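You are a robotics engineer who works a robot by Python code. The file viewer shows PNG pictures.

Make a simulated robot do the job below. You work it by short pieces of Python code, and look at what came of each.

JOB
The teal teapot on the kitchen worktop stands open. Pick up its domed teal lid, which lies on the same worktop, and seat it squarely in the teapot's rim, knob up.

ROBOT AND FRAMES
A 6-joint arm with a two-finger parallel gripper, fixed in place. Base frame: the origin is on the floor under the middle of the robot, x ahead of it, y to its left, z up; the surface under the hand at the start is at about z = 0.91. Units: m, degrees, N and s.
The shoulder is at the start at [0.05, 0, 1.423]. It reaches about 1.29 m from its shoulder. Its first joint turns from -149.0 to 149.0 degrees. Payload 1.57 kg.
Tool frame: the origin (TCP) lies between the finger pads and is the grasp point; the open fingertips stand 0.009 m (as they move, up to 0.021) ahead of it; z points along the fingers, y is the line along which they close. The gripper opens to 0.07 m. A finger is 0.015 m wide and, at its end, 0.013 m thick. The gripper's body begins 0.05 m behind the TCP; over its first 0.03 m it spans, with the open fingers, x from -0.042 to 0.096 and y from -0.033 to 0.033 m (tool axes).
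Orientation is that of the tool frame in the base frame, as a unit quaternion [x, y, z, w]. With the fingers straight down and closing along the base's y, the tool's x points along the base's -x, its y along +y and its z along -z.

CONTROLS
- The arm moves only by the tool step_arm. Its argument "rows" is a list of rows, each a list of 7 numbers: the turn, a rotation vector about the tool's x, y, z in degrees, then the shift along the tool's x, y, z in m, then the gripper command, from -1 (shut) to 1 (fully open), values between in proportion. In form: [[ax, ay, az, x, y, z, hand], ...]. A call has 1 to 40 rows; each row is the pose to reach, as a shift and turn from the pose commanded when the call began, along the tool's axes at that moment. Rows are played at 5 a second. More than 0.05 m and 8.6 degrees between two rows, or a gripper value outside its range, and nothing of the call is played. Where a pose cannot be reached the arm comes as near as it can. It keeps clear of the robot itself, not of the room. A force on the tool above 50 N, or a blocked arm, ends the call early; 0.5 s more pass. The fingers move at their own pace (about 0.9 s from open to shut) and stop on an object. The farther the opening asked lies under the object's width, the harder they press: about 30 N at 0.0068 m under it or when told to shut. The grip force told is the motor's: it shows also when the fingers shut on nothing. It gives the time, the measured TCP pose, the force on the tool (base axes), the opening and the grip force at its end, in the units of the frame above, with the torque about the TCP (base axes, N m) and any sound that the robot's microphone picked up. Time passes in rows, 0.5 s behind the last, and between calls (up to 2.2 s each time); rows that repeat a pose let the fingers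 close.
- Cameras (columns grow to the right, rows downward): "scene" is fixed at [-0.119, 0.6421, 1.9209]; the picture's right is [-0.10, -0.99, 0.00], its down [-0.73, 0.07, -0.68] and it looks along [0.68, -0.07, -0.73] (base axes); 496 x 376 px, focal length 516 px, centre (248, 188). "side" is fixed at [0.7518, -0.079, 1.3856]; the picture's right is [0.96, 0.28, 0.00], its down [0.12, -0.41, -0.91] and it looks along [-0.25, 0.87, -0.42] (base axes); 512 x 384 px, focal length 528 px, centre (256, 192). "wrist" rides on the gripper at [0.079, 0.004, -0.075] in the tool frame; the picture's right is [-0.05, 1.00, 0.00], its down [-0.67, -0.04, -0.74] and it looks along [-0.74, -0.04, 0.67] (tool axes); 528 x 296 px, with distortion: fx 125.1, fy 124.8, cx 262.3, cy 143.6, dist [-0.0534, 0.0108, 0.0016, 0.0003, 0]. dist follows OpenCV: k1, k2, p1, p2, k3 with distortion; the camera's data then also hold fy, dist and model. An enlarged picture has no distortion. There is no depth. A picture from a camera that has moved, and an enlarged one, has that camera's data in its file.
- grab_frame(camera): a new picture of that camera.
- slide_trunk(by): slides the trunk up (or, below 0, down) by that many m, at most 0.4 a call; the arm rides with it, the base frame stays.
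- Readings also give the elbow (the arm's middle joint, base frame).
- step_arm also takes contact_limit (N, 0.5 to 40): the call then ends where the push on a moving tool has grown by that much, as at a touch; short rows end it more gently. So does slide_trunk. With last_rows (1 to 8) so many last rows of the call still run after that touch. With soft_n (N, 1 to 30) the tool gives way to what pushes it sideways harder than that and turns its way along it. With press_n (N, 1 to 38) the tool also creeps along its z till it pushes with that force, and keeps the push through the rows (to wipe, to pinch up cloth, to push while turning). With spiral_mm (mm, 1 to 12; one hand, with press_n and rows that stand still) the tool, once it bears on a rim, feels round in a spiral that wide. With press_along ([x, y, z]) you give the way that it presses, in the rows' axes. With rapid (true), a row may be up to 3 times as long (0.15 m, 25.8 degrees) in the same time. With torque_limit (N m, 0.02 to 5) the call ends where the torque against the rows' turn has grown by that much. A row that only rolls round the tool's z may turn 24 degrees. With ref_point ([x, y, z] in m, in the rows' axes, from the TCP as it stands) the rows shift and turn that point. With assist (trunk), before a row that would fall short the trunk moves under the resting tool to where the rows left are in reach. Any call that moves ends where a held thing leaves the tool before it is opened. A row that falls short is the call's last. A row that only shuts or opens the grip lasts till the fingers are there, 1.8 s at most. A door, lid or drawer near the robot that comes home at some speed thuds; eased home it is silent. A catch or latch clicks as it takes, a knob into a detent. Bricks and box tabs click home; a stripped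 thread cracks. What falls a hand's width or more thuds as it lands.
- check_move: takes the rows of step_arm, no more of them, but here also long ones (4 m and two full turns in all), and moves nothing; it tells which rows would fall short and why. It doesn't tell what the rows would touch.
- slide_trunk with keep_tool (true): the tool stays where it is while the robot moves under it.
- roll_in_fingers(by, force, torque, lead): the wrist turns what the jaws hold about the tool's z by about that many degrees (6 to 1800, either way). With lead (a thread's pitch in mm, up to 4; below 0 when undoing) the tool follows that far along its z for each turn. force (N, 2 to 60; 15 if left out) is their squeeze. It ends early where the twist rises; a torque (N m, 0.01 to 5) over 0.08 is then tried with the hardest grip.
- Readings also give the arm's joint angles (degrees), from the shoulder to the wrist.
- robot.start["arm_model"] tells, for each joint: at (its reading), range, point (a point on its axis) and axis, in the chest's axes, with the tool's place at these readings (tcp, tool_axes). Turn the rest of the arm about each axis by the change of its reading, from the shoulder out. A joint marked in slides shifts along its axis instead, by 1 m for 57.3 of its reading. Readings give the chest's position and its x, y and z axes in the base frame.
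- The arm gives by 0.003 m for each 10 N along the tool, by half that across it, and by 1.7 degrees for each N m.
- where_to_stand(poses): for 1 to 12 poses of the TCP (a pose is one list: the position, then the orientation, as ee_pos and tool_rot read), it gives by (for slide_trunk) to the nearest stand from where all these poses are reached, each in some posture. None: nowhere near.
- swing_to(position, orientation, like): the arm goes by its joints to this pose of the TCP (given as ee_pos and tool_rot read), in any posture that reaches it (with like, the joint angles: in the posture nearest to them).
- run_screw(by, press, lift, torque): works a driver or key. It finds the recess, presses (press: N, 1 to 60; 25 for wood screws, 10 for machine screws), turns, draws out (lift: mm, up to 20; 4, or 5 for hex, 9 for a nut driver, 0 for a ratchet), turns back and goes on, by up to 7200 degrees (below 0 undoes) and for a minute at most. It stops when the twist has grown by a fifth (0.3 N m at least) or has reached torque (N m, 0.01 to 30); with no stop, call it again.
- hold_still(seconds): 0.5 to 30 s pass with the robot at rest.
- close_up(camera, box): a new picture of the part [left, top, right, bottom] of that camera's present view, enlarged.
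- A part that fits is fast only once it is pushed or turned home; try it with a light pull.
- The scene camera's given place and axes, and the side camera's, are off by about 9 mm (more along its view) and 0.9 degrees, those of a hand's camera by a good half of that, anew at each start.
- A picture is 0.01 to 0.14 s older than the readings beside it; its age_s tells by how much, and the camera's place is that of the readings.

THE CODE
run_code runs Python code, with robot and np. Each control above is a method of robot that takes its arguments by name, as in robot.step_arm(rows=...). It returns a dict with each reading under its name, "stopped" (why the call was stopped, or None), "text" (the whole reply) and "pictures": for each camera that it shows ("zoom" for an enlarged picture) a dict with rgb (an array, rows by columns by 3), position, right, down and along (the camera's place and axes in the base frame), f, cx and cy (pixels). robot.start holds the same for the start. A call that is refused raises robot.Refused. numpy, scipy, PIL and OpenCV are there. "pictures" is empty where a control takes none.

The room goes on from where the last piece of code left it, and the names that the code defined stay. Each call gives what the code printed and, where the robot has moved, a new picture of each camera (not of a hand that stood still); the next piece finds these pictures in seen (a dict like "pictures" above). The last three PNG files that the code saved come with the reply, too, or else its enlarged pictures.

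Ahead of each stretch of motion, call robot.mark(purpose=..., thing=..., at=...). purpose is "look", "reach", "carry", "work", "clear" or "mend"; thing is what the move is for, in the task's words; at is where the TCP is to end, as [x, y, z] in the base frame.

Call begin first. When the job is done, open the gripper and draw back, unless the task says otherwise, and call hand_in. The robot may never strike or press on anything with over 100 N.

Request:
begin()

```text
The code runs in /workdir/runs/start0.
clock: 0.0
ee_pos: [0.4601, 0.4628, 1.2363]
tool_rot: [0.0, 1.0, 0.0, 0.0]
wrist_force: [0.2, 0.2, -0.4]
moment: [0.01, 0.01, 0.03]
grip_width: 0.0695
grip_force: 0.2
joint angles: [-48.5, 0.0, 4.5, 3.4, 0.0, -90.0, 48.5]
elbow: [0.3934, 0.3887, 1.4218]
trunk travel left (down, up): [-0.918, 0.052]
chest position: [-0.0007, 0.0002, 1.4227]
chest axes: [[1.0, 0.0, 0.0], [0.0, 1.0, -0.0001], [0.0, 0.0001, 1.0]]
at 0 s; pictures: scene, wrist, side
```

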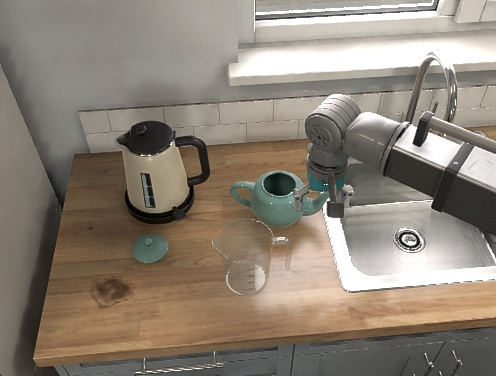

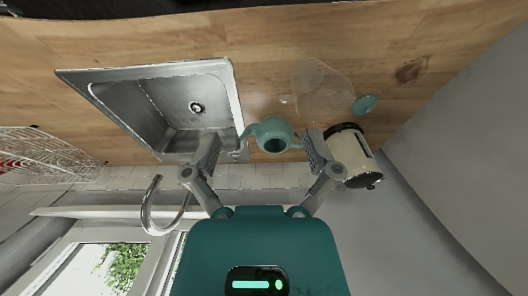

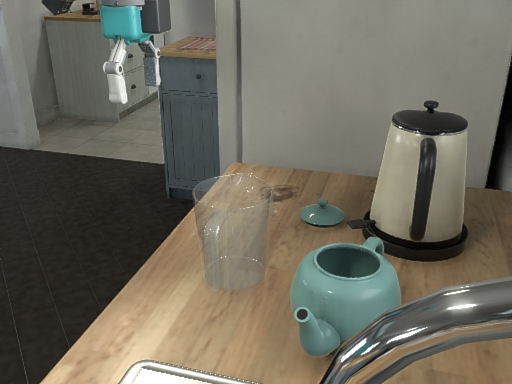

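```python
from PIL import Image
import json
print(robot.start.keys())
print(robot.start['arm_model'])
for k,p in robot.start['pictures'].items():
    print(k,{a:b for a,b in p.items() if a!='rgb'})
Z={}
def cu(name,cam,box):
    r=robot.close_up(camera=cam,box=box)
    p=r['pictures']['zoom']; Z[name]=p
    Image.fromarray(p['rgb']).save(name+'.png')
    print(name,p['rgb'].shape,{a:b for a,b in p.items() if a!='rgb'})
    return p
cu('sc_lid','scene',[110,218,190,278])
cu('si_lid','side',[282,183,362,243])
cu('si_pot','side',[280,225,420,330])
```

```text
dict_keys(['stopped', 'text', 'clock', 'ee_pos', 'tool_rot', 'wrist_force', 'moment', 'grip_width', 'grip_force', 'joint angles', 'elbow', 'trunk travel left (down, up)', 'chest position', 'chest axes', 'pictures', 'arm_model'])
{'at': [-48.47, 0.0, 4.52, 3.41, 0.0, -90.0, 48.47], 'range': [[-147.0, 147.0], [0.0, 0.0], [0.0, 18.0], [0.0, 18.0], [-164.0, 164.0], [-115.0, 115.0], [-172.0, 172.0]], 'point': [[0.05, -0.0001, -0.1098], [0.05, -0.0001, 0.0002], [0.3409, 0.3284, 0.0002], [0.3937, 0.3879, 0.0002], [0.3937, 0.3879, 0.0002], [0.46, 0.4628, 0.0002], [0.46, 0.4628, -0.0648]], 'axis': [[0.0, 0.0001, -1.0], [0.0, 0.0, 0.0], [0.6631, 0.7486, 0.0001], [0.6631, 0.7486, 0.0001], [0.6631, 0.7486, 0.0001], [0.7486, -0.6631, 0.0], [0.0001, 0.0, -1.0]], 'slides': [False, False, True, True, False, False, False], 'tcp': [0.46, 0.4628, -0.1859], 'tool_axes': [[-1.0, 0.0, -0.0001], [0.0, 1.0, 0.0], [0.0001, 0.0, -1.0]]}
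scene {'position': array([-0.119 ,  0.6421,  1.9209]), 'right': array([-0.1003, -0.995 ,  0.    ]), 'down': array([-0.7306,  0.0737, -0.6788]), 'along': array([ 0.6754, -0.0681, -0.7343]), 'f': 516.5, 'cx': 248.0, 'cy': 188.0, 'age_s': 0.082}
wrist {'position': array([0.3817, 0.4659, 1.3101]), 'right': array([ 5.370e-02,  9.986e-01, -9.000e-04]), 'down': array([ 0.6664, -0.0352,  0.7448]), 'along': array([ 0.7437, -0.0406, -0.6674]), 'f': 125.1, 'cx': 262.3, 'cy': 143.6, 'fy': 124.8, 'dist': array([-0.0534,  0.0108,  0.0016,  0.0003,  0.    ]), 'model': 'radial', 'age_s': 0.04}
side {'position': array([ 0.7518, -0.079 ,  1.3856]), 'right': array([0.9607, 0.2778, 0.    ]), 'down': array([ 0.1176, -0.4067, -0.906 ]), 'along': array([-0.2516,  0.8703, -0.4234]), 'f': 527.5, 'cx': 256.0, 'cy': 192.0, 'age_s': 0.093}
sc_lid (376, 496, 3) {'position': array([-0.119 ,  0.6421,  1.9209]), 'right': array([-0.1003, -0.995 ,  0.    ]), 'down': array([-0.7306,  0.0737, -0.6788]), 'along': array([ 0.6754, -0.0681, -0.7343]), 'f': 3202.5, 'cx': 855.6, 'cy': -184.0, 'age_s': 0.082}
si_lid (384, 512, 3) {'position': array([ 0.7518, -0.079 ,  1.3856]), 'right': array([0.9607, 0.2778, 0.    ]), 'down': array([ 0.1176, -0.4067, -0.906 ]), 'along': array([-0.2516,  0.8703, -0.4234]), 'f': 3376.1, 'cx': -166.4, 'cy': 57.6, 'age_s': 0.093}
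si_pot (384, 512, 3) {'position': array([ 0.7518, -0.079 ,  1.3856]), 'right': array([0.9607, 0.2778, 0.    ]), 'down': array([ 0.1176, -0.4067, -0.906 ]), 'along': array([-0.2516,  0.8703, -0.4234]), 'f': 1929.2, 'cx': -87.8, 'cy': -120.7, 'age_s': 0.093}
at 0 s; pictures: sc_lid.png, si_lid.png, si_pot.png
```

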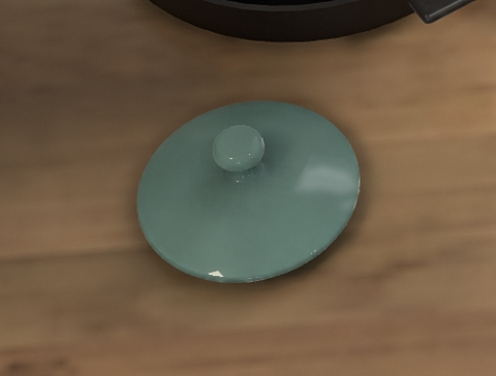

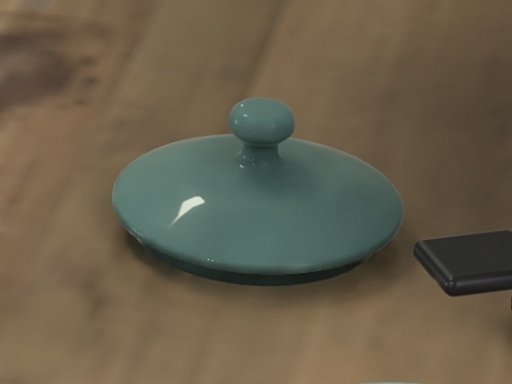

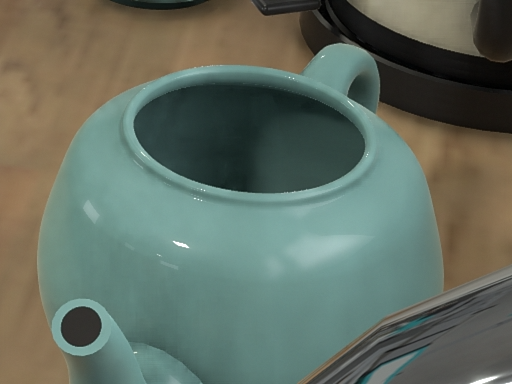

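```python
cu('sc_pot','scene',[235,155,325,223])
cu('wr_pot','wrist',[230,110,320,160])
cu('wr_lid','wrist',[325,80,415,130])
```

```text
sc_pot (376, 496, 3) {'position': array([-0.119 ,  0.6421,  1.9209]), 'right': array([-0.1003, -0.995 ,  0.    ]), 'down': array([-0.7306,  0.0737, -0.6788]), 'along': array([ 0.6754, -0.0681, -0.7343]), 'f': 2846.6, 'cx': 71.6, 'cy': 182.5, 'age_s': 0.082}
wr_pot (296, 528, 3) {'position': array([0.3817, 0.4659, 1.3101]), 'right': array([ 5.370e-02,  9.986e-01, -9.000e-04]), 'down': array([ 0.6664, -0.0352,  0.7448]), 'along': array([ 0.7437, -0.0406, -0.6674]), 'f': 725.3, 'cx': 188.6, 'cy': 199.4, 'age_s': 0.04}
wr_lid (296, 528, 3) {'position': array([0.3817, 0.4659, 1.3101]), 'right': array([ 5.370e-02,  9.986e-01, -9.000e-04]), 'down': array([ 0.6664, -0.0352,  0.7448]), 'along': array([ 0.7437, -0.0406, -0.6674]), 'f': 663.4, 'cx': -337.1, 'cy': 366.7, 'age_s': 0.04}
at 0 s; pictures: sc_pot.png, wr_pot.png, wr_lid.png
```

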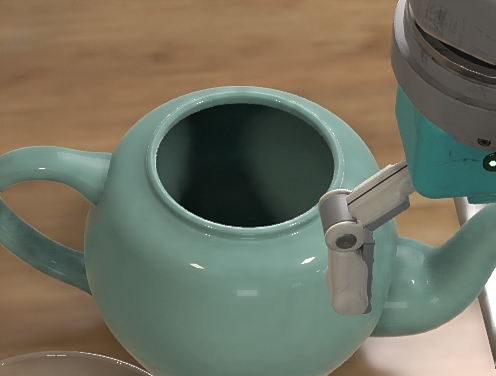

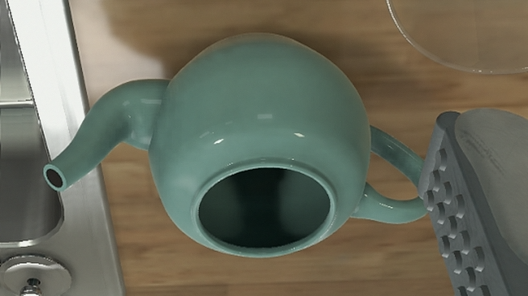

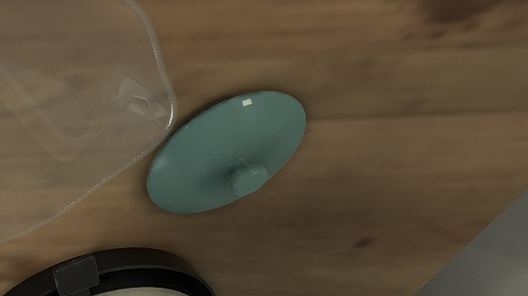

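```python
cu('sc_gr','scene',[280,160,380,235])
cu('si_gr','side',[65,0,215,112])
cu('sc_all','scene',[90,100,360,305])
```

```text
sc_gr (376, 496, 3) {'position': array([-0.119 ,  0.6421,  1.9209]), 'right': array([-0.1003, -0.995 ,  0.    ]), 'down': array([-0.7306,  0.0737, -0.6788]), 'along': array([ 0.6754, -0.0681, -0.7343]), 'f': 2562.0, 'cx': -158.7, 'cy': 140.9, 'age_s': 0.082}
si_gr (384, 512, 3) {'position': array([ 0.7518, -0.079 ,  1.3856]), 'right': array([0.9607, 0.2778, 0.    ]), 'down': array([ 0.1176, -0.4067, -0.906 ]), 'along': array([-0.2516,  0.8703, -0.4234]), 'f': 1800.6, 'cx': 651.9, 'cy': 655.4, 'age_s': 0.093}
sc_all (376, 496, 3) {'position': array([-0.119 ,  0.6421,  1.9209]), 'right': array([-0.1003, -0.995 ,  0.    ]), 'down': array([-0.7306,  0.0737, -0.6788]), 'along': array([ 0.6754, -0.0681, -0.7343]), 'f': 947.4, 'cx': 290.2, 'cy': 161.4, 'age_s': 0.082}
at 0 s; pictures: sc_gr.png, si_gr.png, sc_all.png
```

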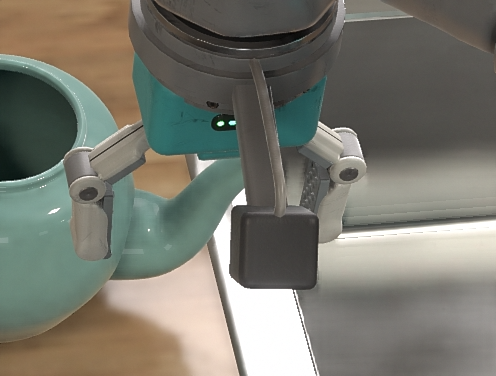

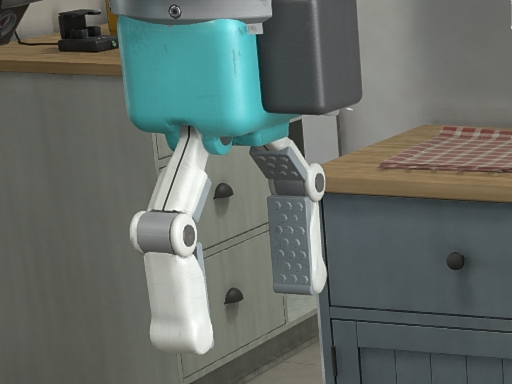

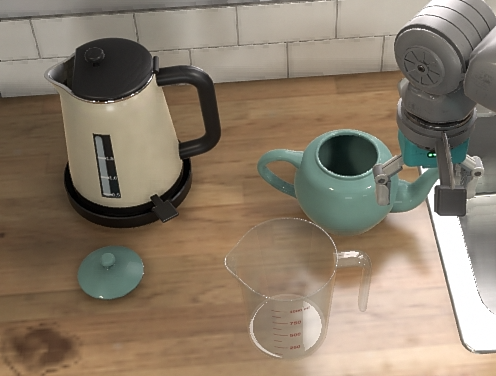

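```python
def ray(p,u,v):
    d=p['along']+p['right']*(u-p['cx'])/p['f']+p['down']*(v-p['cy'])/p.get('fy',p['f'])
    return np.array(p['position']),d/np.linalg.norm(d)
def tri(obs):
    A=np.zeros((3,3));b=np.zeros(3);R=[]
    for p,u,v in obs:
        o,d=ray(p,u,v);M=np.eye(3)-np.outer(d,d);A+=M;b+=M@o;R.append((o,M))
    X=np.linalg.solve(A,b)
    return X.round(4),[round(float(np.linalg.norm(M@(X-o))),4) for o,M in R]
def proj(p,X):
    d=np.array(X)-p['position']
    z=d@p['along']
    return np.stack([p['cx']+p['f']*(d@p['right'])/z,p['cy']+p.get('fy',p['f'])*(d@p['down'])/z],-1)
def onz(p,u,v,z):
    o,d=ray(p,u,v);return (o+d*(z-o[2])/d[2]).round(4)
kn=[(Z['sc_lid'],238,148),(Z['si_lid'],262,120),(Z['wr_lid'],249,180)]
print('knob',tri(kn),tri(kn[:2]),tri(kn[1:]),tri(kn[::2]))
rm=[(Z['sc_pot'],245,163),(Z['si_pot'],250,133),(Z['wr_pot'],264,208)]
print('rim',tri(rm),tri(rm[:2]),tri(rm[1:]),tri(rm[::2]))
li=[(Z['sc_lid'],248,191),(Z['si_lid'],257,203),(Z['wr_lid'],226,152)]
print('lid',tri(li),tri(li[:2]),tri(li[1:]),tri(li[::2]))
for s in(1,-1):
    for n in('sc_gr','si_gr'):
        print(n,proj(Z[n],[0.4601,0.4628+s*0.041,1.2363-0.009]))
P=robot.start['pictures']
print('kettle knob',tri([(P['scene'],140,129),(P['side'],431,104)]))
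print('jug rim',tri([(P['scene'],245,240),(P['side'],232,191)]),'jug bottom',tri([(P['scene'],246,277),(P['side'],234,273)]))
print('switch',tri([(P['scene'],180,214),(P['side'],356,224)]))
```

```text
knob (array([0.6248, 0.8031, 0.9556]), [0.0034, 0.0028, 0.005]) (array([0.6262, 0.8006, 0.9537]), [0.001, 0.001]) (array([0.6265, 0.8117, 0.9511]), [0.0021, 0.0021]) (array([0.6164, 0.7981, 0.9668]), [0.0011, 0.0011])
rim (array([0.7058, 0.4886, 1.0292]), [0.0045, 0.0015, 0.0042]) (array([0.7062, 0.485 , 1.0305]), [0.0019, 0.0019]) (array([0.7069, 0.4929, 1.0271]), [0.0, 0.0]) (array([0.6814, 0.4896, 1.0519]), [0.0022, 0.0022])
lid (array([0.6241, 0.8037, 0.9278]), [0.0038, 0.0031, 0.0055]) (array([0.6261, 0.8006, 0.9266]), [0.001, 0.001]) (array([0.6257, 0.8143, 0.9214]), [0.0013, 0.0013]) (array([0.6142, 0.7978, 0.9412]), [0.0002, 0.0002])
sc_gr [ 65.22902406 246.58554093]
si_gr [322.89441038 299.77429637]
sc_gr [292.20598064 229.02741392]
si_gr [210.97261106 359.93761222]
kettle knob (array([0.7919, 0.7958, 1.1542]), [0.0003, 0.0003])
jug rim (array([0.5249, 0.5828, 1.0613]), [0.0011, 0.0011]) jug bottom (array([0.5261, 0.5809, 0.9204]), [0.0012, 0.0012])
switch (array([0.6966, 0.7252, 0.9581]), [0.0009, 0.0009])
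at 0 s; pictures: none, as the robot has not moved
```

```python
from scipy.spatial.transform import Rotation as Rot
q=[0,1,0,0]
print(robot.where_to_stand(poses=[[0.625,0.802,0.955]+q])['text'])
print(robot.where_to_stand(poses=[[0.625,0.802,1.05]+q])['text'])
print(robot.where_to_stand(poses=[[0.706,0.488,1.07]+q])['text'])
print(robot.check_move(rows=[[0,0,0,-0.165,0.34,0,1]])['text'])
print(robot.check_move(rows=[[0,0,0,-0.165,0.34,0.03,1]])['text'])
print(robot.check_move(rows=[[0,0,0,-0.165,0.34,0.1,1]])['text'])
print(robot.check_move(rows=[[0,0,0,-0.165,0.34,0.1,1],[0,0,0,-0.165,0.34,0.28,1]])['text'])
cu('sc_arm','scene',[280,70,496,234])
```

```text
by: None
by: None
by: None
every row is in reach
would fall short: row 1 (row 1: the arm can't take that pose from this posture; short by 0.344 m and 0.0 degrees; no clear posture reaches the last pose from here; with assist the robot looks for a place from which the rows are in reach)
would fall short: row 1 (row 1: the arm can't take that pose from this posture; short by 0.385 m and 0.0 degrees; the last pose is in reach with the trunk moved by -0.1 m; with assist the robot looks for a place from which the rows are in reach)
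would fall short: row 1, 2 (row 1: the arm can't take that pose from this posture; short by 0.385 m and 0.0 degrees; no clear posture reaches the last pose from here; with assist the robot looks for a place from which the rows are in reach)
sc_arm (376, 496, 3) {'position': array([-0.119 ,  0.6421,  1.9209]), 'right': array([-0.1003, -0.995 ,  0.    ]), 'down': array([-0.7306,  0.0737, -0.6788]), 'along': array([ 0.6754, -0.0681, -0.7343]), 'f': 1184.2, 'cx': -72.6, 'cy': 270.5, 'age_s': 0.082}
at 0 s; pictures: scene, wrist, side, sc_arm.png
```

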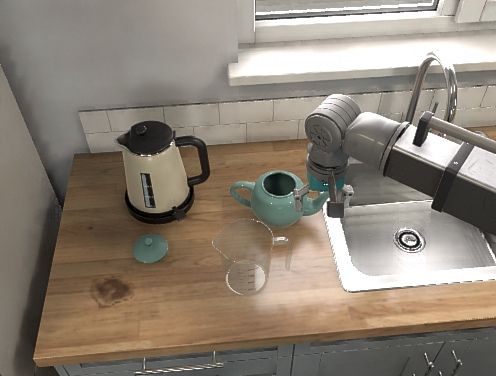

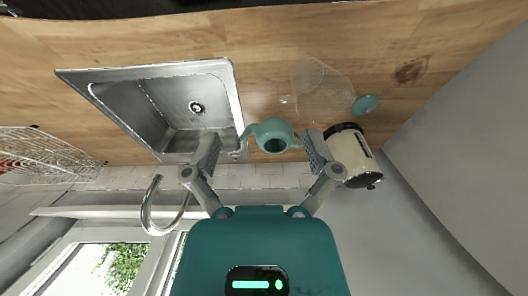

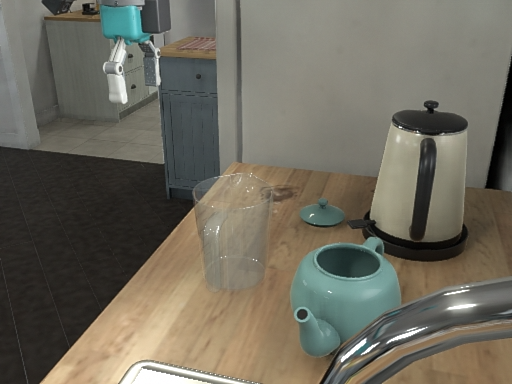

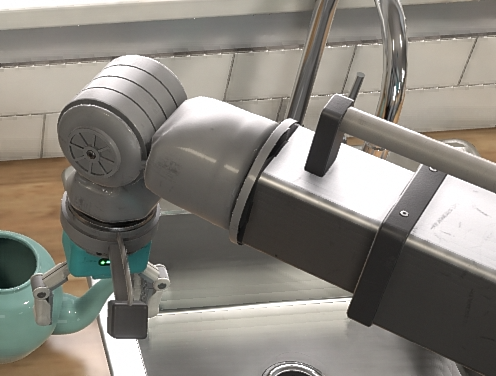

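```python
for dz in (-0.04,-0.02,-0.005,0.002,0.005,0.01,0.02,0.03,0.05):
    print(dz,robot.check_move(rows=[[0,0,0,0,0,dz,1]])['text'])
print(robot.check_move(rows=[[0,0,0,-0.165*i/20,0.34*i/20,0.1*i/20,1] for i in range(1,21)])['text'])
for z in (1.2363,1.1363,1.0363,0.9863,0.9563,0.9363):
    print(z,robot.where_to_stand(poses=[[0.625,0.802,z]+q])['text'])
```

```text
-0.04 would fall short: row 1 (row 1: the arm can't take that pose from this posture; short by 0.041 m and 0.0 degrees; no clear posture reaches the last pose from here; with assist the robot looks for a place from which the rows are in reach)
-0.02 would fall short: row 1 (row 1: the arm can't take that pose from this posture; short by 0.02 m and 0.0 degrees; no clear posture reaches the last pose from here; with assist the robot looks for a place from which the rows are in reach)
-0.005 would fall short: row 1 (row 1: the arm can't take that pose from this posture; short by 0.005 m and 0.0 degrees; no clear posture reaches the last pose from here; it does with the tool turned by [-15.0, 0.0, 0.0] degrees about the base axes; with assist the robot looks for a place from which the rows are in reach)
0.002 every row is in reach
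0.005 would fall short: row 1 (row 1: the arm can't take that pose from this posture; short by 0.005 m and 0.0 degrees; no clear posture reaches the last pose from here; with assist the robot looks for a place from which the rows are in reach)
0.01 would fall short: row 1 (row 1: the arm can't take that pose from this posture; short by 0.01 m and 0.0 degrees; no clear posture reaches the last pose from here; with assist the robot looks for a place from which the rows are in reach)
0.02 would fall short: row 1 (row 1: the arm can't take that pose from this posture; short by 0.02 m and 0.0 degrees; no clear posture reaches the last pose from here; with assist the robot looks for a place from which the rows are in reach)
0.03 would fall short: row 1 (row 1: the arm can't take that pose from this posture; short by 0.03 m and 0.0 degrees; no clear posture reaches the last pose from here; with assist the robot looks for a place from which the rows are in reach)
0.05 would fall short: row 1 (row 1: the arm can't take that pose from this posture; short by 0.049 m and 0.0 degrees; the last pose is in reach with the trunk moved by -0.05 m; with assist the robot looks for a place from which the rows are in reach)
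would fall short: row 1, 2, 3, 4, 5, 6, 7, 8, 9, 10, 11, 12, 13, 14, 15, 16, 17, 18, 19, 20 (row 1: the arm can't take that pose from this posture; short by 0.011 m and 0.0 degrees; the last pose is in reach with the trunk moved by -0.1 m; with assist the robot looks for a place from which the rows are in reach)
1.2363 by: 0.0
1.1363 by: -0.1
1.0363 by: -0.2
0.9863 by: None
0.9563 by: None
0.9363 by: -0.3
at 0 s; pictures: scene, wrist, side
```

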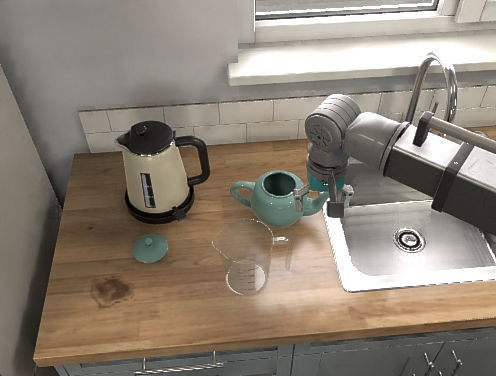

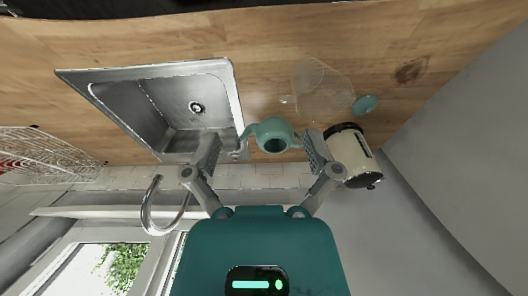

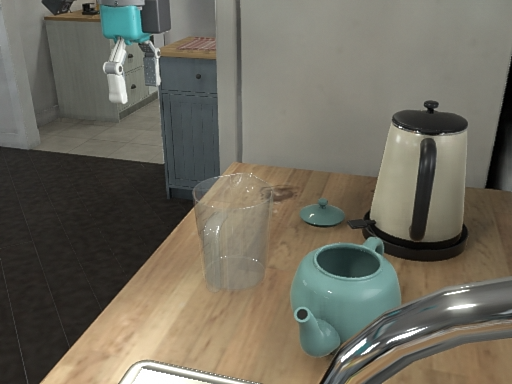

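```python
R0=Rot.from_quat([0,1,0,0])
cmd=np.array([0.4601,0.4628])
def level(to,g0,g1,n=None,**kw):
    global cmd
    d=np.array(to)-cmd
    if n is None: n=max(2,int(np.ceil(np.linalg.norm(d)*1.5/0.04)))
    rows=[]
    for i in range(1,n+1):
        t=i/n;s=t*t*(3-2*t)
        rows.append([0,0,0,float(-d[0]*s),float(d[1]*s),0,float(g0+(g1-g0)*t)])
    r=robot.step_arm(rows=rows,**kw)
    cmd=np.array(to,float)
    print(r['text'])
    return r
robot.mark(purpose='reach',thing='teal lid',at=[0.625,0.803,0.962])
r=level([0.625,0.803],1,0.4)
W1=r['pictures']
```

```text
clock: 3.5
ee_pos: [0.6252, 0.8041, 1.2364]
tool_rot: [0.001, 1.0, 0.002, -0.002]
wrist_force: [0.3, 0.7, -0.4]
moment: [0.0, 0.01, -0.02]
grip_width: 0.0476
grip_force: 0.1
joint angles: [-54.4, 0.0, 15.0, 14.0, 0.3, -89.9, 54.4]
elbow: [0.5673, 0.7225, 1.4237]
joints allow a turn about the tool's z of: [110.0, -220.0]
trunk travel left (down, up): [-0.918, 0.052]
chest position: [-0.0006, 0.0001, 1.4227]
chest axes: [[1.0, 0.0, -0.0001], [0.0, 1.0, 0.0], [0.0001, 0.0, 1.0]]
at 3 s; pictures: scene, wrist, side
```

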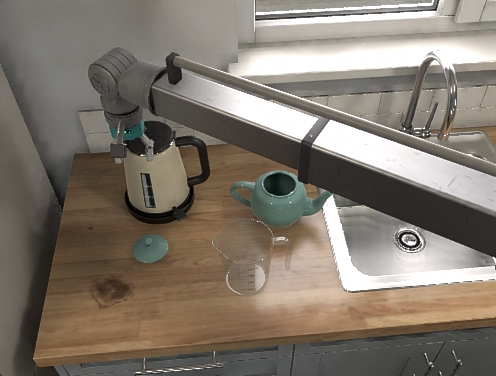

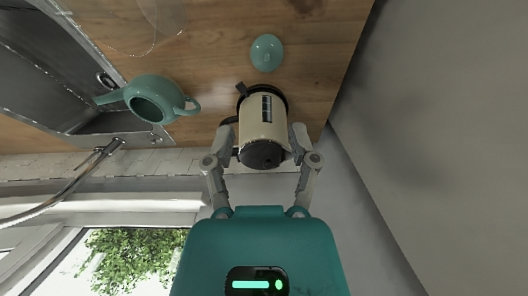

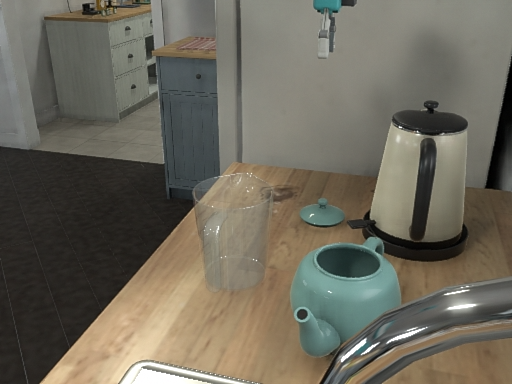

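```python
cu('w1_lid','wrist',[222,28,312,78])
cu('w1_pot','wrist',[100,78,200,134])
cu('sc_pot2','scene',[240,155,322,217])
```

```text
w1_lid (296, 528, 3) {'position': array([0.5459, 0.8072, 1.3102]), 'right': array([0.0542, 0.9985, 0.0027]), 'down': array([ 0.6679, -0.0383,  0.7433]), 'along': array([ 0.7423, -0.0385, -0.669 ]), 'f': 670.5, 'cx': 237.6, 'cy': 654.3, 'age_s': 0.052}
w1_pot (296, 528, 3) {'position': array([0.5459, 0.8072, 1.3102]), 'right': array([0.0542, 0.9985, 0.0027]), 'down': array([ 0.6679, -0.0383,  0.7433]), 'along': array([ 0.7423, -0.0385, -0.669 ]), 'f': 594.9, 'cx': 828.1, 'cy': 340.2, 'age_s': 0.052}
sc_pot2 (376, 496, 3) {'position': array([-0.119 ,  0.6421,  1.9209]), 'right': array([-0.1003, -0.995 ,  0.    ]), 'down': array([-0.7306,  0.0737, -0.6788]), 'along': array([ 0.6754, -0.0681, -0.7343]), 'f': 3124.4, 'cx': 48.4, 'cy': 200.1, 'age_s': 0.06}
at 3 s; pictures: w1_lid.png, w1_pot.png, sc_pot2.png
```

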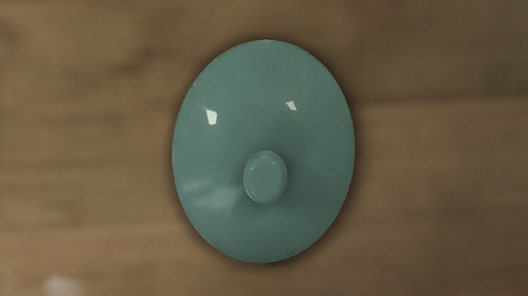

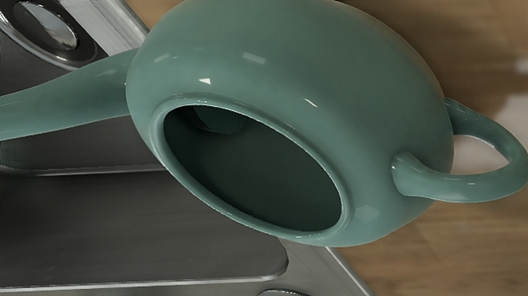

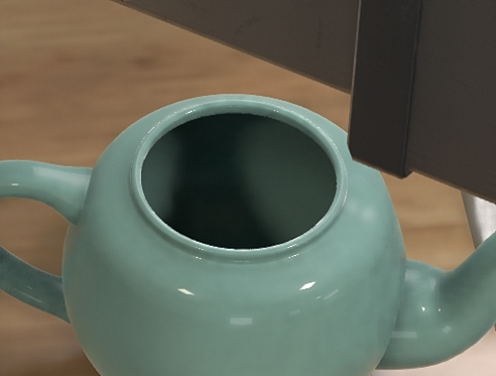

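```python
cu('si_jug','side',[170,160,310,300])
cu('sc_jug','scene',[195,210,315,300])
cu('si_gr1','side',[285,0,375,68])
```

```text
si_jug (384, 512, 3) {'position': array([ 0.7518, -0.079 ,  1.3856]), 'right': array([0.9607, 0.2778, 0.    ]), 'down': array([ 0.1176, -0.4067, -0.906 ]), 'along': array([-0.2516,  0.8703, -0.4234]), 'f': 1446.9, 'cx': 299.9, 'cy': 87.8, 'age_s': 0.071}
sc_jug (376, 496, 3) {'position': array([-0.119 ,  0.6421,  1.9209]), 'right': array([-0.1003, -0.995 ,  0.    ]), 'down': array([-0.7306,  0.0737, -0.6788]), 'along': array([ 0.6754, -0.0681, -0.7343]), 'f': 2135.0, 'cx': 219.1, 'cy': -88.9, 'age_s': 0.06}
si_gr1 (384, 512, 3) {'position': array([ 0.7518, -0.079 ,  1.3856]), 'right': array([0.9607, 0.2778, 0.    ]), 'down': array([ 0.1176, -0.4067, -0.906 ]), 'along': array([-0.2516,  0.8703, -0.4234]), 'f': 2978.9, 'cx': -161.9, 'cy': 1084.2, 'age_s': 0.071}
at 3 s; pictures: si_jug.png, sc_jug.png, si_gr1.png
```

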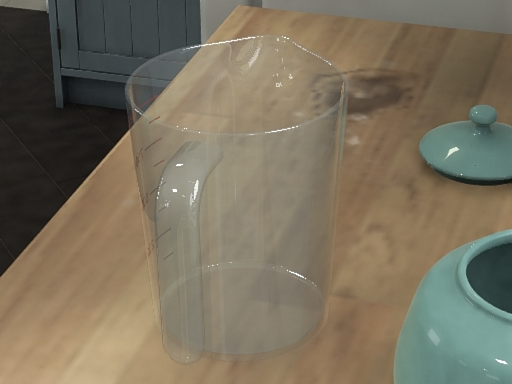

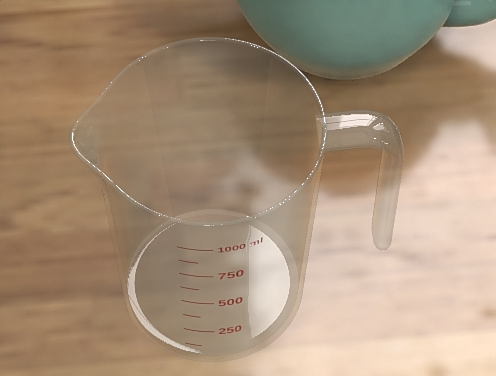

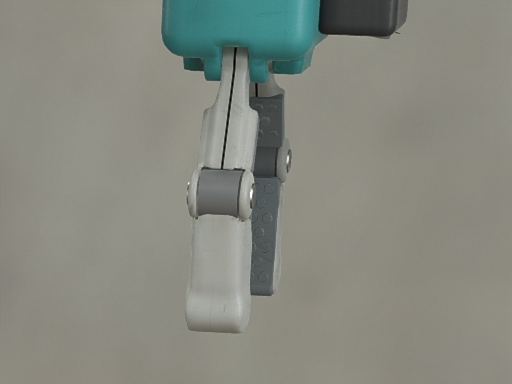

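```python
kn.append((Z['w1_lid'],265,177))
print('knob all',tri(kn),'wrist only',tri(kn[2:]),'side+w1',tri([kn[1],kn[3]]),'scene+w1',tri([kn[0],kn[3]]))
print('jug spout',tri([(Z['si_jug'],283,37),(Z['sc_jug'],72,136)]))
print('jug rim',tri([(Z['si_jug'],236,86),(Z['sc_jug'],215,131)]))
p=cu('sc_collar','scene',[270,105,370,190])
a=np.radians(54.4);ax=np.array([np.cos(a),np.sin(a),0]);lat=np.array([-np.sin(a),np.cos(a),0]);S=np.array([0.05,0,1.423])
def cross(p,u,v):
    o,d=ray(p,u,v);return [(w,round(float((o+d*((w-(o-S)@lat)/(d@lat)))[2]-1.423),4)) for w in(-0.05,-0.04,-0.03,0.03,0.04,0.05)]
print('near bottom',cross(Z['sc_pot2'],404,178))
print('far top',cross(W1['scene'],328,120));print('near top',cross(W1['scene'],310,150))
```

```text
knob all (array([0.6264, 0.809 , 0.9521]), [0.0086, 0.0016, 0.003, 0.0071]) wrist only (array([0.628 , 0.8155, 0.95  ]), [0.0013, 0.0013]) side+w1 (array([0.626 , 0.8158, 0.9475]), [0.0013, 0.0013]) scene+w1 (array([0.6299, 0.8089, 0.9447]), [0.0076, 0.0076])
jug spout (array([0.5293, 0.6515, 1.06  ]), [0.0014, 0.0014])
jug rim (array([0.5248, 0.58  , 1.0605]), [0.0014, 0.0014])
sc_collar (376, 496, 3) {'position': array([-0.119 ,  0.6421,  1.9209]), 'right': array([-0.1003, -0.995 ,  0.    ]), 'down': array([-0.7306,  0.0737, -0.6788]), 'along': array([ 0.6754, -0.0681, -0.7343]), 'f': 2284.9, 'cx': -70.5, 'cy': 367.2, 'age_s': 0.06}
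near bottom [(-0.05, -0.132), (-0.04, -0.1208), (-0.03, -0.1095), (0.03, -0.0422), (0.04, -0.031), (0.05, -0.0197)]
Traceback (most recent call last):
  File "code10", line 11, in <module>
    print('far top',cross(W1['scene'],328,120));print('near top',cross(W1['scene'],310,150))
                          ~~^^^^^^^^^
KeyError: 'scene'
at 3 s; pictures: sc_collar.png
```

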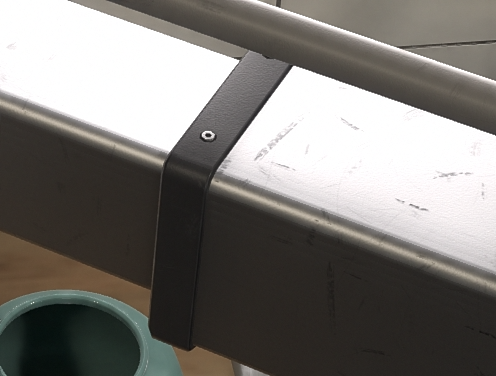

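```python
cu('w1_fing','wrist',[192,100,332,180])
cu('sc_gr1','scene',[90,110,170,170])
r=robot.slide_trunk(by=-0.225)
print(r['text'])
cu('w2_lid','wrist',[182,45,342,145])
cu('si_2','side',[262,130,392,235])
cu('sc_2','scene',[95,180,205,270])
```

```text
w1_fing (296, 528, 3) {'position': array([0.5459, 0.8072, 1.3102]), 'right': array([0.0542, 0.9985, 0.0027]), 'down': array([ 0.6679, -0.0383,  0.7433]), 'along': array([ 0.7423, -0.0385, -0.669 ]), 'f': 452.0, 'cx': 265.2, 'cy': 161.8, 'age_s': 0.052}
sc_gr1 (376, 496, 3) {'position': array([-0.119 ,  0.6421,  1.9209]), 'right': array([-0.1003, -0.995 ,  0.    ]), 'down': array([-0.7306,  0.0737, -0.6788]), 'along': array([ 0.6754, -0.0681, -0.7343]), 'f': 3202.5, 'cx': 979.6, 'cy': 485.6, 'age_s': 0.06}
clock: 6.5
ee_pos: [0.6247, 0.8025, 1.0108]
tool_rot: [0.001, 1.0, 0.002, -0.002]
wrist_force: [0.2, 0.7, 0.2]
moment: [-0.03, -0.04, -0.04]
grip_width: 0.0476
grip_force: 0.1
joint angles: [-54.3, 0.0, 15.0, 14.0, 0.3, -89.9, 54.4]
elbow: [0.5659, 0.7233, 1.1969]
trunk travel left (down, up): [-0.693, 0.277]
chest position: [-0.0002, -0.0007, 1.1975]
chest axes: [[1.0, 0.0, -0.0001], [0.0, 1.0, -0.0001], [0.0001, 0.0001, 1.0]]
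w2_lid (296, 528, 3) {'position': array([0.5462, 0.8073, 1.0855]), 'right': array([0.0538, 0.9985, 0.0038]), 'down': array([ 0.6687, -0.0388,  0.7425]), 'along': array([ 0.7416, -0.0374, -0.6698]), 'f': 350.5, 'cx': 265.0, 'cy': 292.1, 'age_s': 0.028}
si_2 (384, 512, 3) {'position': array([ 0.7518, -0.079 ,  1.3856]), 'right': array([0.9607, 0.2778, 0.    ]), 'down': array([ 0.1176, -0.4067, -0.906 ]), 'along': array([-0.2516,  0.8703, -0.4234]), 'f': 1929.2, 'cx': -3.7, 'cy': 226.7, 'age_s': 0.081}
sc_2 (376, 496, 3) {'position': array([-0.119 ,  0.6421,  1.9209]), 'right': array([-0.1003, -0.995 ,  0.    ]), 'down': array([-0.7306,  0.0737, -0.6788]), 'along': array([ 0.6754, -0.0681, -0.7343]), 'f': 2157.9, 'cx': 657.4, 'cy': 33.4, 'age_s': 0.07}
at 7 s; pictures: scene, wrist, side, w2_lid.png, si_2.png, sc_2.png
```

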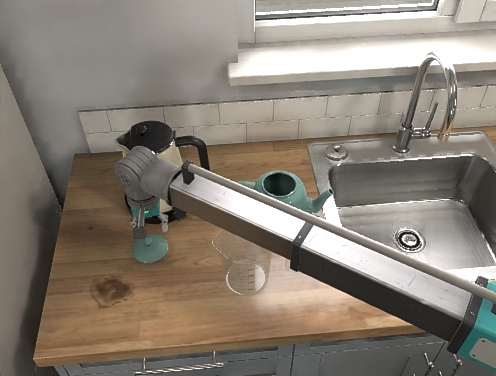

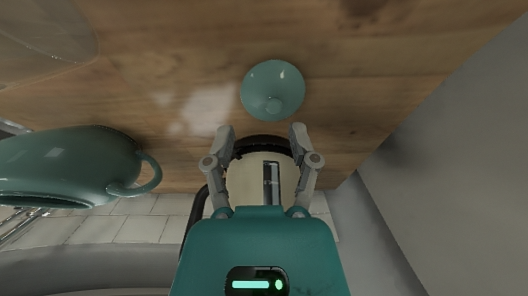

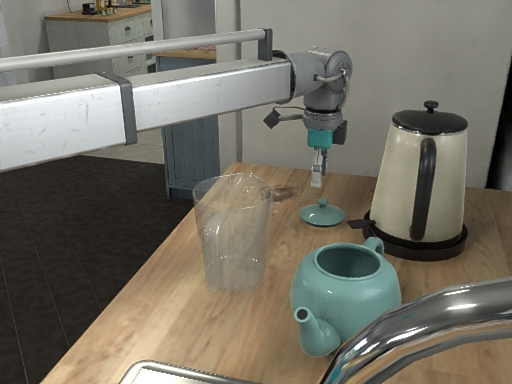

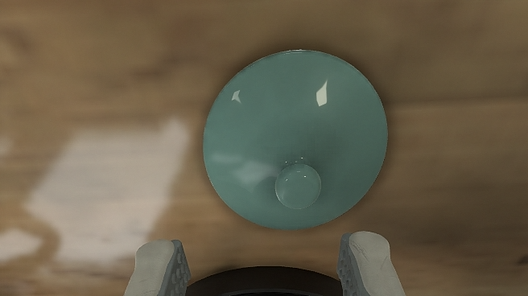

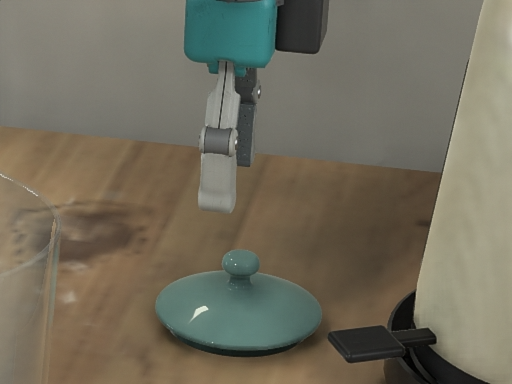

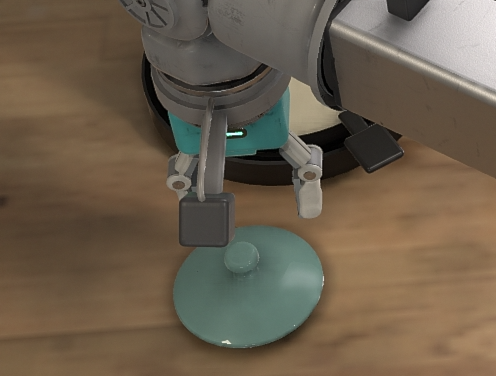

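```python
r2=r
kn.append((Z['w2_lid'],298,186))
print('wrist only',tri(kn[2:]),'side+w2',tri([kn[1],kn[4]]))
T=np.array(r2['ee_pos'])
for dz in(0.012,0.015,0.018):
    print(dz,[proj(Z['w2_lid'],T+[-0.0075,s*0.0238,-dz]).round(1) for s in(-1,1)],proj(Z['si_2'],T+[0.0075,0.0238,-dz]).round(1),proj(Z['sc_2'],T+[-0.0075,-0.0238,-dz]).round(1))
cu('w2_f','wrist',[208,90,318,152])
cu('si_2f','side',[278,150,364,214])
cu('sc_2f','scene',[112,200,194,262])
```

```text
wrist only (array([0.6285, 0.8165, 0.9494]), [0.0014, 0.0016, 0.0013]) side+w2 (array([0.6268, 0.8167, 0.9484]), [0.0026, 0.0026])
0.012 [array([186.4, 242.6]), array([336.6, 235.9])] [264.7 164.2] [268.9 215.1]
0.015 [array([187.8, 236.6]), array([335.2, 230. ])] [264.4 169.6] [269.6 218.6]
0.018 [array([189.1, 230.8]), array([334. , 224.2])] [264. 175.] [270.3 222. ]
w2_f (296, 528, 3) {'position': array([0.5462, 0.8073, 1.0855]), 'right': array([0.0538, 0.9985, 0.0038]), 'down': array([ 0.6687, -0.0388,  0.7425]), 'along': array([ 0.7416, -0.0374, -0.6698]), 'f': 584.0, 'cx': 260.8, 'cy': 256.4, 'age_s': 0.028}
si_2f (384, 512, 3) {'position': array([ 0.7518, -0.079 ,  1.3856]), 'right': array([0.9607, 0.2778, 0.    ]), 'down': array([ 0.1176, -0.4067, -0.906 ]), 'along': array([-0.2516,  0.8703, -0.4234]), 'f': 3140.6, 'cx': -131.0, 'cy': 251.5, 'age_s': 0.081}
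sc_2f (376, 496, 3) {'position': array([-0.119 ,  0.6421,  1.9209]), 'right': array([-0.1003, -0.995 ,  0.    ]), 'down': array([-0.7306,  0.0737, -0.6788]), 'along': array([ 0.6754, -0.0681, -0.7343]), 'f': 3124.4, 'cx': 822.6, 'cy': -72.1, 'age_s': 0.07}
at 7 s; pictures: w2_f.png, si_2f.png, sc_2f.png
```

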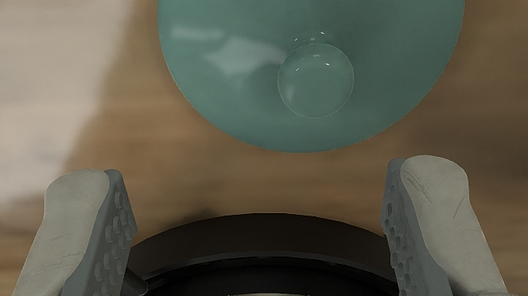

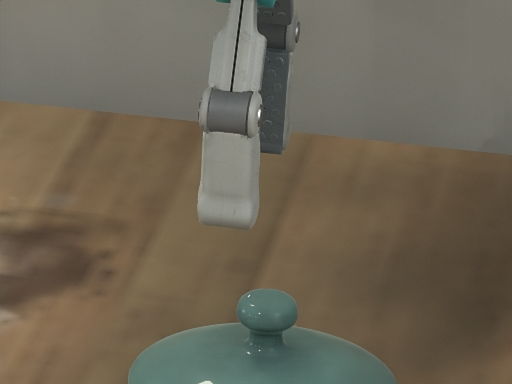

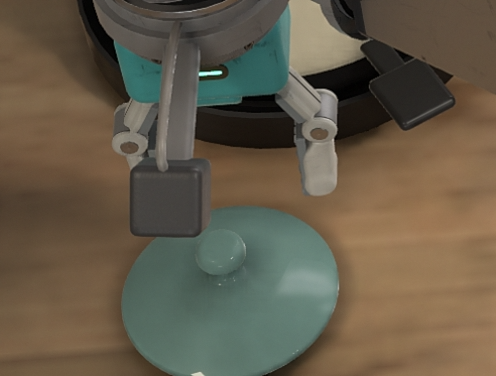

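View /workdir/runs/start0/w1_fing.png

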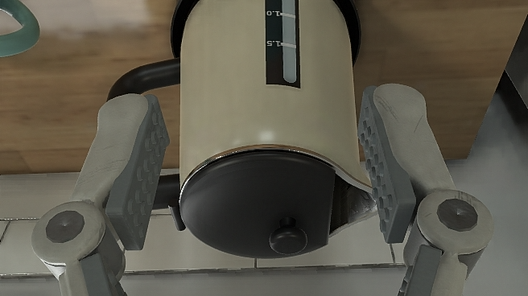

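View /workdir/runs/start0/sc_gr1.png

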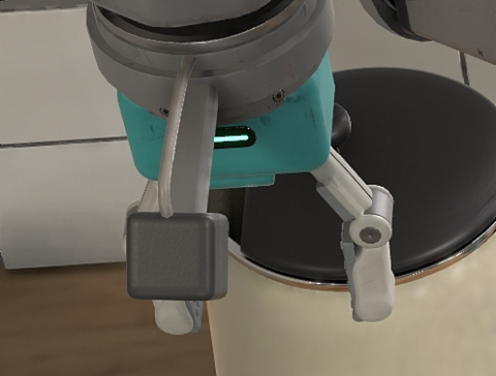

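```python
import cv2
from scipy.optimize import least_squares
from scipy import ndimage as ndi
def lid_contour(name,seed):
    im=cv2.GaussianBlur(Z[name]['rgb'].astype(np.float32),(0,0),0.8)
    m=(im[...,1]-im[...,0])>2
    m=ndi.binary_fill_holes(ndi.binary_opening(m,iterations=2));l,_=ndi.label(m);m=(l==l[seed[1],seed[0]])
    c=max(cv2.findContours(m.astype(np.uint8),cv2.RETR_EXTERNAL,cv2.CHAIN_APPROX_NONE)[0],key=len)[:,0,:].astype(float)
    return c
def radial_edge(name,ell,rng=6,n=60,sign=1):
    g=cv2.GaussianBlur(Z[name]['rgb'].astype(np.float32).mean(2),(0,0),0.7)
    (cx,cy),(A,B),an=ell;an=np.radians(an);out=[]
    Rm=np.array([[np.cos(an),-np.sin(an)],[np.sin(an),np.cos(an)]])
    for t in np.linspace(0,2*np.pi,n,endpoint=False):
        p0=np.array([cx,cy])+Rm@[A/2*np.cos(t),B/2*np.sin(t)];nn=Rm@[np.cos(t)/A,np.sin(t)/B];nn/=np.linalg.norm(nn)
        s=np.arange(-rng,rng,0.25);pts=p0+s[:,None]*nn
        v=ndi.map_coordinates(g,[pts[:,1],pts[:,0]],order=3);out.append(pts[np.argmax(sign*np.gradient(v))])
    return np.array(out)
fe=lambda pts:cv2.fitEllipse(np.array(pts,np.float32))
rimpts={'sc_pot2':[(142,180),(232,113),(336,180),(245,249),(170,130),(310,135),(170,227),(315,226)],
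'si_pot':[(134,124),(230,82),(366,147),(270,193),(170,168),(330,106),(160,94),(330,183)],
'wr_pot':[(198,209),(266,167),(331,206),(262,248),(220,180),(312,179),(220,238),(310,236)],
'w1_pot':[(163,125),(195,105),(270,127),(341,207),(310,231),(230,205),(180,160),(320,168)]}
RC={k:radial_edge(k,fe(v),4) for k,v in rimpts.items()}
LC={k:lid_contour(k,s) for k,s in{'sc_lid':(248,220),'wr_lid':(226,140),'w1_lid':(265,100),'w2_lid':(298,120)}.items()}
LC={k:v[np.linspace(0,len(v)-1,60).astype(int)] for k,v in LC.items()}
c=lid_contour('si_lid',(257,220));c=c[(c[:,1]>172)&(c[:,1]<222)];LC['si_lid']=np.vstack([c[::4],[(150,248),(200,266),(260,274),(320,269),(370,254)]*4])
tiles=[]
for k,v in list(RC.items())+list(LC.items()):
    im=Z[k]['rgb'].copy()
    for u in v: cv2.circle(im,tuple(int(round(x)) for x in u),1,(255,0,0),-1)
    t=np.zeros((384,528,3),np.uint8);t[:im.shape[0],:im.shape[1]]=im;tiles.append(t)
Image.fromarray(np.vstack([np.hstack(tiles[i:i+3]) for i in(0,3,6)])).save('fit.png')
def camid(k): return 0 if k.startswith('sc') else 1 if k.startswith('si') else 2
def fix(k,C):
    p=Z[k];c=C[camid(k)];B=np.stack([p['right'],p['down'],p['along']],1)
    B2=B@Rot.from_rotvec(c[3:]).as_matrix()
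    return dict(position=p['position']+B@c[:3],right=B2[:,0],down=B2[:,1],along=B2[:,2],f=p['f'],cx=p['cx']-.5,cy=p['cy']-.5)
poses={0:(np.array([0.4601,0.4628,1.2363]),R0),1:(np.array([0.6252,0.8038,1.2364]),Rot.from_quat([.001,1,.002,-.002])),2:(np.array([0.6249,0.8030,1.0112]),Rot.from_quat([.001,1,.002,-.002]))}
# (picture, pose, tool-x sign, tool-y sign, u, v)
pins=[('si_gr',0,-1,-1,189,236),('si_gr',0,-1,1,319,182),('si_gr1',1,-1,-1,252,194),('si_gr1',1,-1,1,289,159),('si_gr1',1,1,-1,189,192),('si_2f',2,-1,-1,260,114),('si_2f',2,1,-1,199,109),('si_2f',2,-1,1,297,32),
('sc_gr',0,1,1,90,194),('sc_gr',0,1,-1,348,175),('sc_gr1',1,1,-1,370,235),('sc_2f',2,1,1,129,147),('sc_2f',2,1,-1,319,134),('w1_fing',1,1,-1,65,226),('w1_fing',1,1,1,457,214)]
knobs=[('sc_lid',238,148),('si_lid',262,120),('wr_lid',249,180),('w1_lid',265,177),('w2_lid',298,186),('w2_f',315.5,80.5)]
def circ_res(p,pts,c,r):
    d=p['along']+np.outer((pts[:,0]-p['cx'])/p['f'],p['right'])+np.outer((pts[:,1]-p['cy'])/p['f'],p['down'])
    X=p['position']+d*((c[2]-p['position'][2])/d[:,2])[:,None]
    return np.linalg.norm(X[:,:2]-c[:2],axis=1)-r
def pt_res(p,X,u,v):
    return (proj(p,X)-[u,v])/p['f']*((X-p['position'])@p['along'])
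def res(x):
    C=x[:18].reshape(3,6);K=x[18:21];zb,rb=x[21:23];Rm=x[23:26];rr=x[26];px,py,pz,py0,pz0=x[27:32];Sp=x[32:35]
    o=[(C/np.array([[.007,.007,.012,.011,.011,.011]]*2+[[.004,.004,.007,.007,.007,.007]])).ravel(),[(py0-py-0.011)/0.0005]]
    for k,i,sx,sy,u,v in pins:
        X=poses[i][0]+poses[i][1].apply([sx*px,sy*(py if i else py0),pz if i else pz0]);o.append(pt_res(fix(k,C),X,u,v)/0.0008)
    for k,u,v in knobs:o.append(pt_res(fix(k,C),K,u,v)/0.0008)
    for k,u,v in[('si_pot',81,326),('wr_pot',54,177)]:o.append(pt_res(fix(k,C),Sp,u,v)/0.0008)
    for k,v in LC.items():o.append(circ_res(fix(k,C),v,np.array([K[0],K[1],zb]),rb)/0.004)
    for k,v in RC.items():o.append(circ_res(fix(k,C),v,Rm,rr)/0.004)
    return np.concatenate(o)
x0=np.r_[np.zeros(18),.63,.816,.947,.921,.043,.71,.495,1.026,.039,.009,.035,-.02,.046,-.026,.72,.37,1.04]
s=least_squares(res,x0,x_scale=0.01);x=s.x;sd=np.sqrt(np.diag(np.linalg.inv(s.jac.T@s.jac)))
np.set_printoptions(suppress=True,precision=4,linewidth=150)
C=x[:18].reshape(3,6);print(C,s.cost);print('knob',x[18:21],sd[18:21],'brim',x[21:23],'\nrim',x[23:27],sd[23:27],'pins',x[27:32],'spout',x[32:]);print(s.fun[:65].round(1))
```

```text
[[-0.     -0.0009 -0.0151  0.002  -0.0116  0.0006]
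 [ 0.0051  0.0014  0.0028  0.0042  0.0035  0.0019]
 [ 0.0005  0.0004  0.0051 -0.0036  0.0076 -0.0012]] 21.184496237227584
knob [0.6324 0.8186 0.9493] [0.0006 0.0006 0.0039] brim [0.9218 0.0433] 
rim [0.7129 0.4965 1.0268 0.0376] [0.0009 0.0007 0.0038 0.0003] pins [ 0.0089  0.0347 -0.0252  0.0456 -0.0326] spout [0.6781 0.378  1.0271]
[-0.  -0.1 -1.3  0.2 -1.1  0.1  0.7  0.2  0.2  0.4  0.3  0.2  0.1  0.1  0.7 -0.5  1.1 -0.2 -0.3  0.  -0.4  0.   0.4  0.2  0.2 -0.   0.4 -0.1 -0.1
 -0.2  0.2  0.  -0.4 -0.  -0.1 -0.1  0.2  0.4 -0.1 -0.4  0.   0.4  0.1  0.3 -0.3  0.3 -0.   0.4  0.2 -0.4 -0.3 -0.1  0.3 -0.3 -0.4  0.2  0.8 -0.6
  0.3 -0.4  0.1 -0.3  0.2  0.2  0.3]
at 7 s; pictures: fit.png
```

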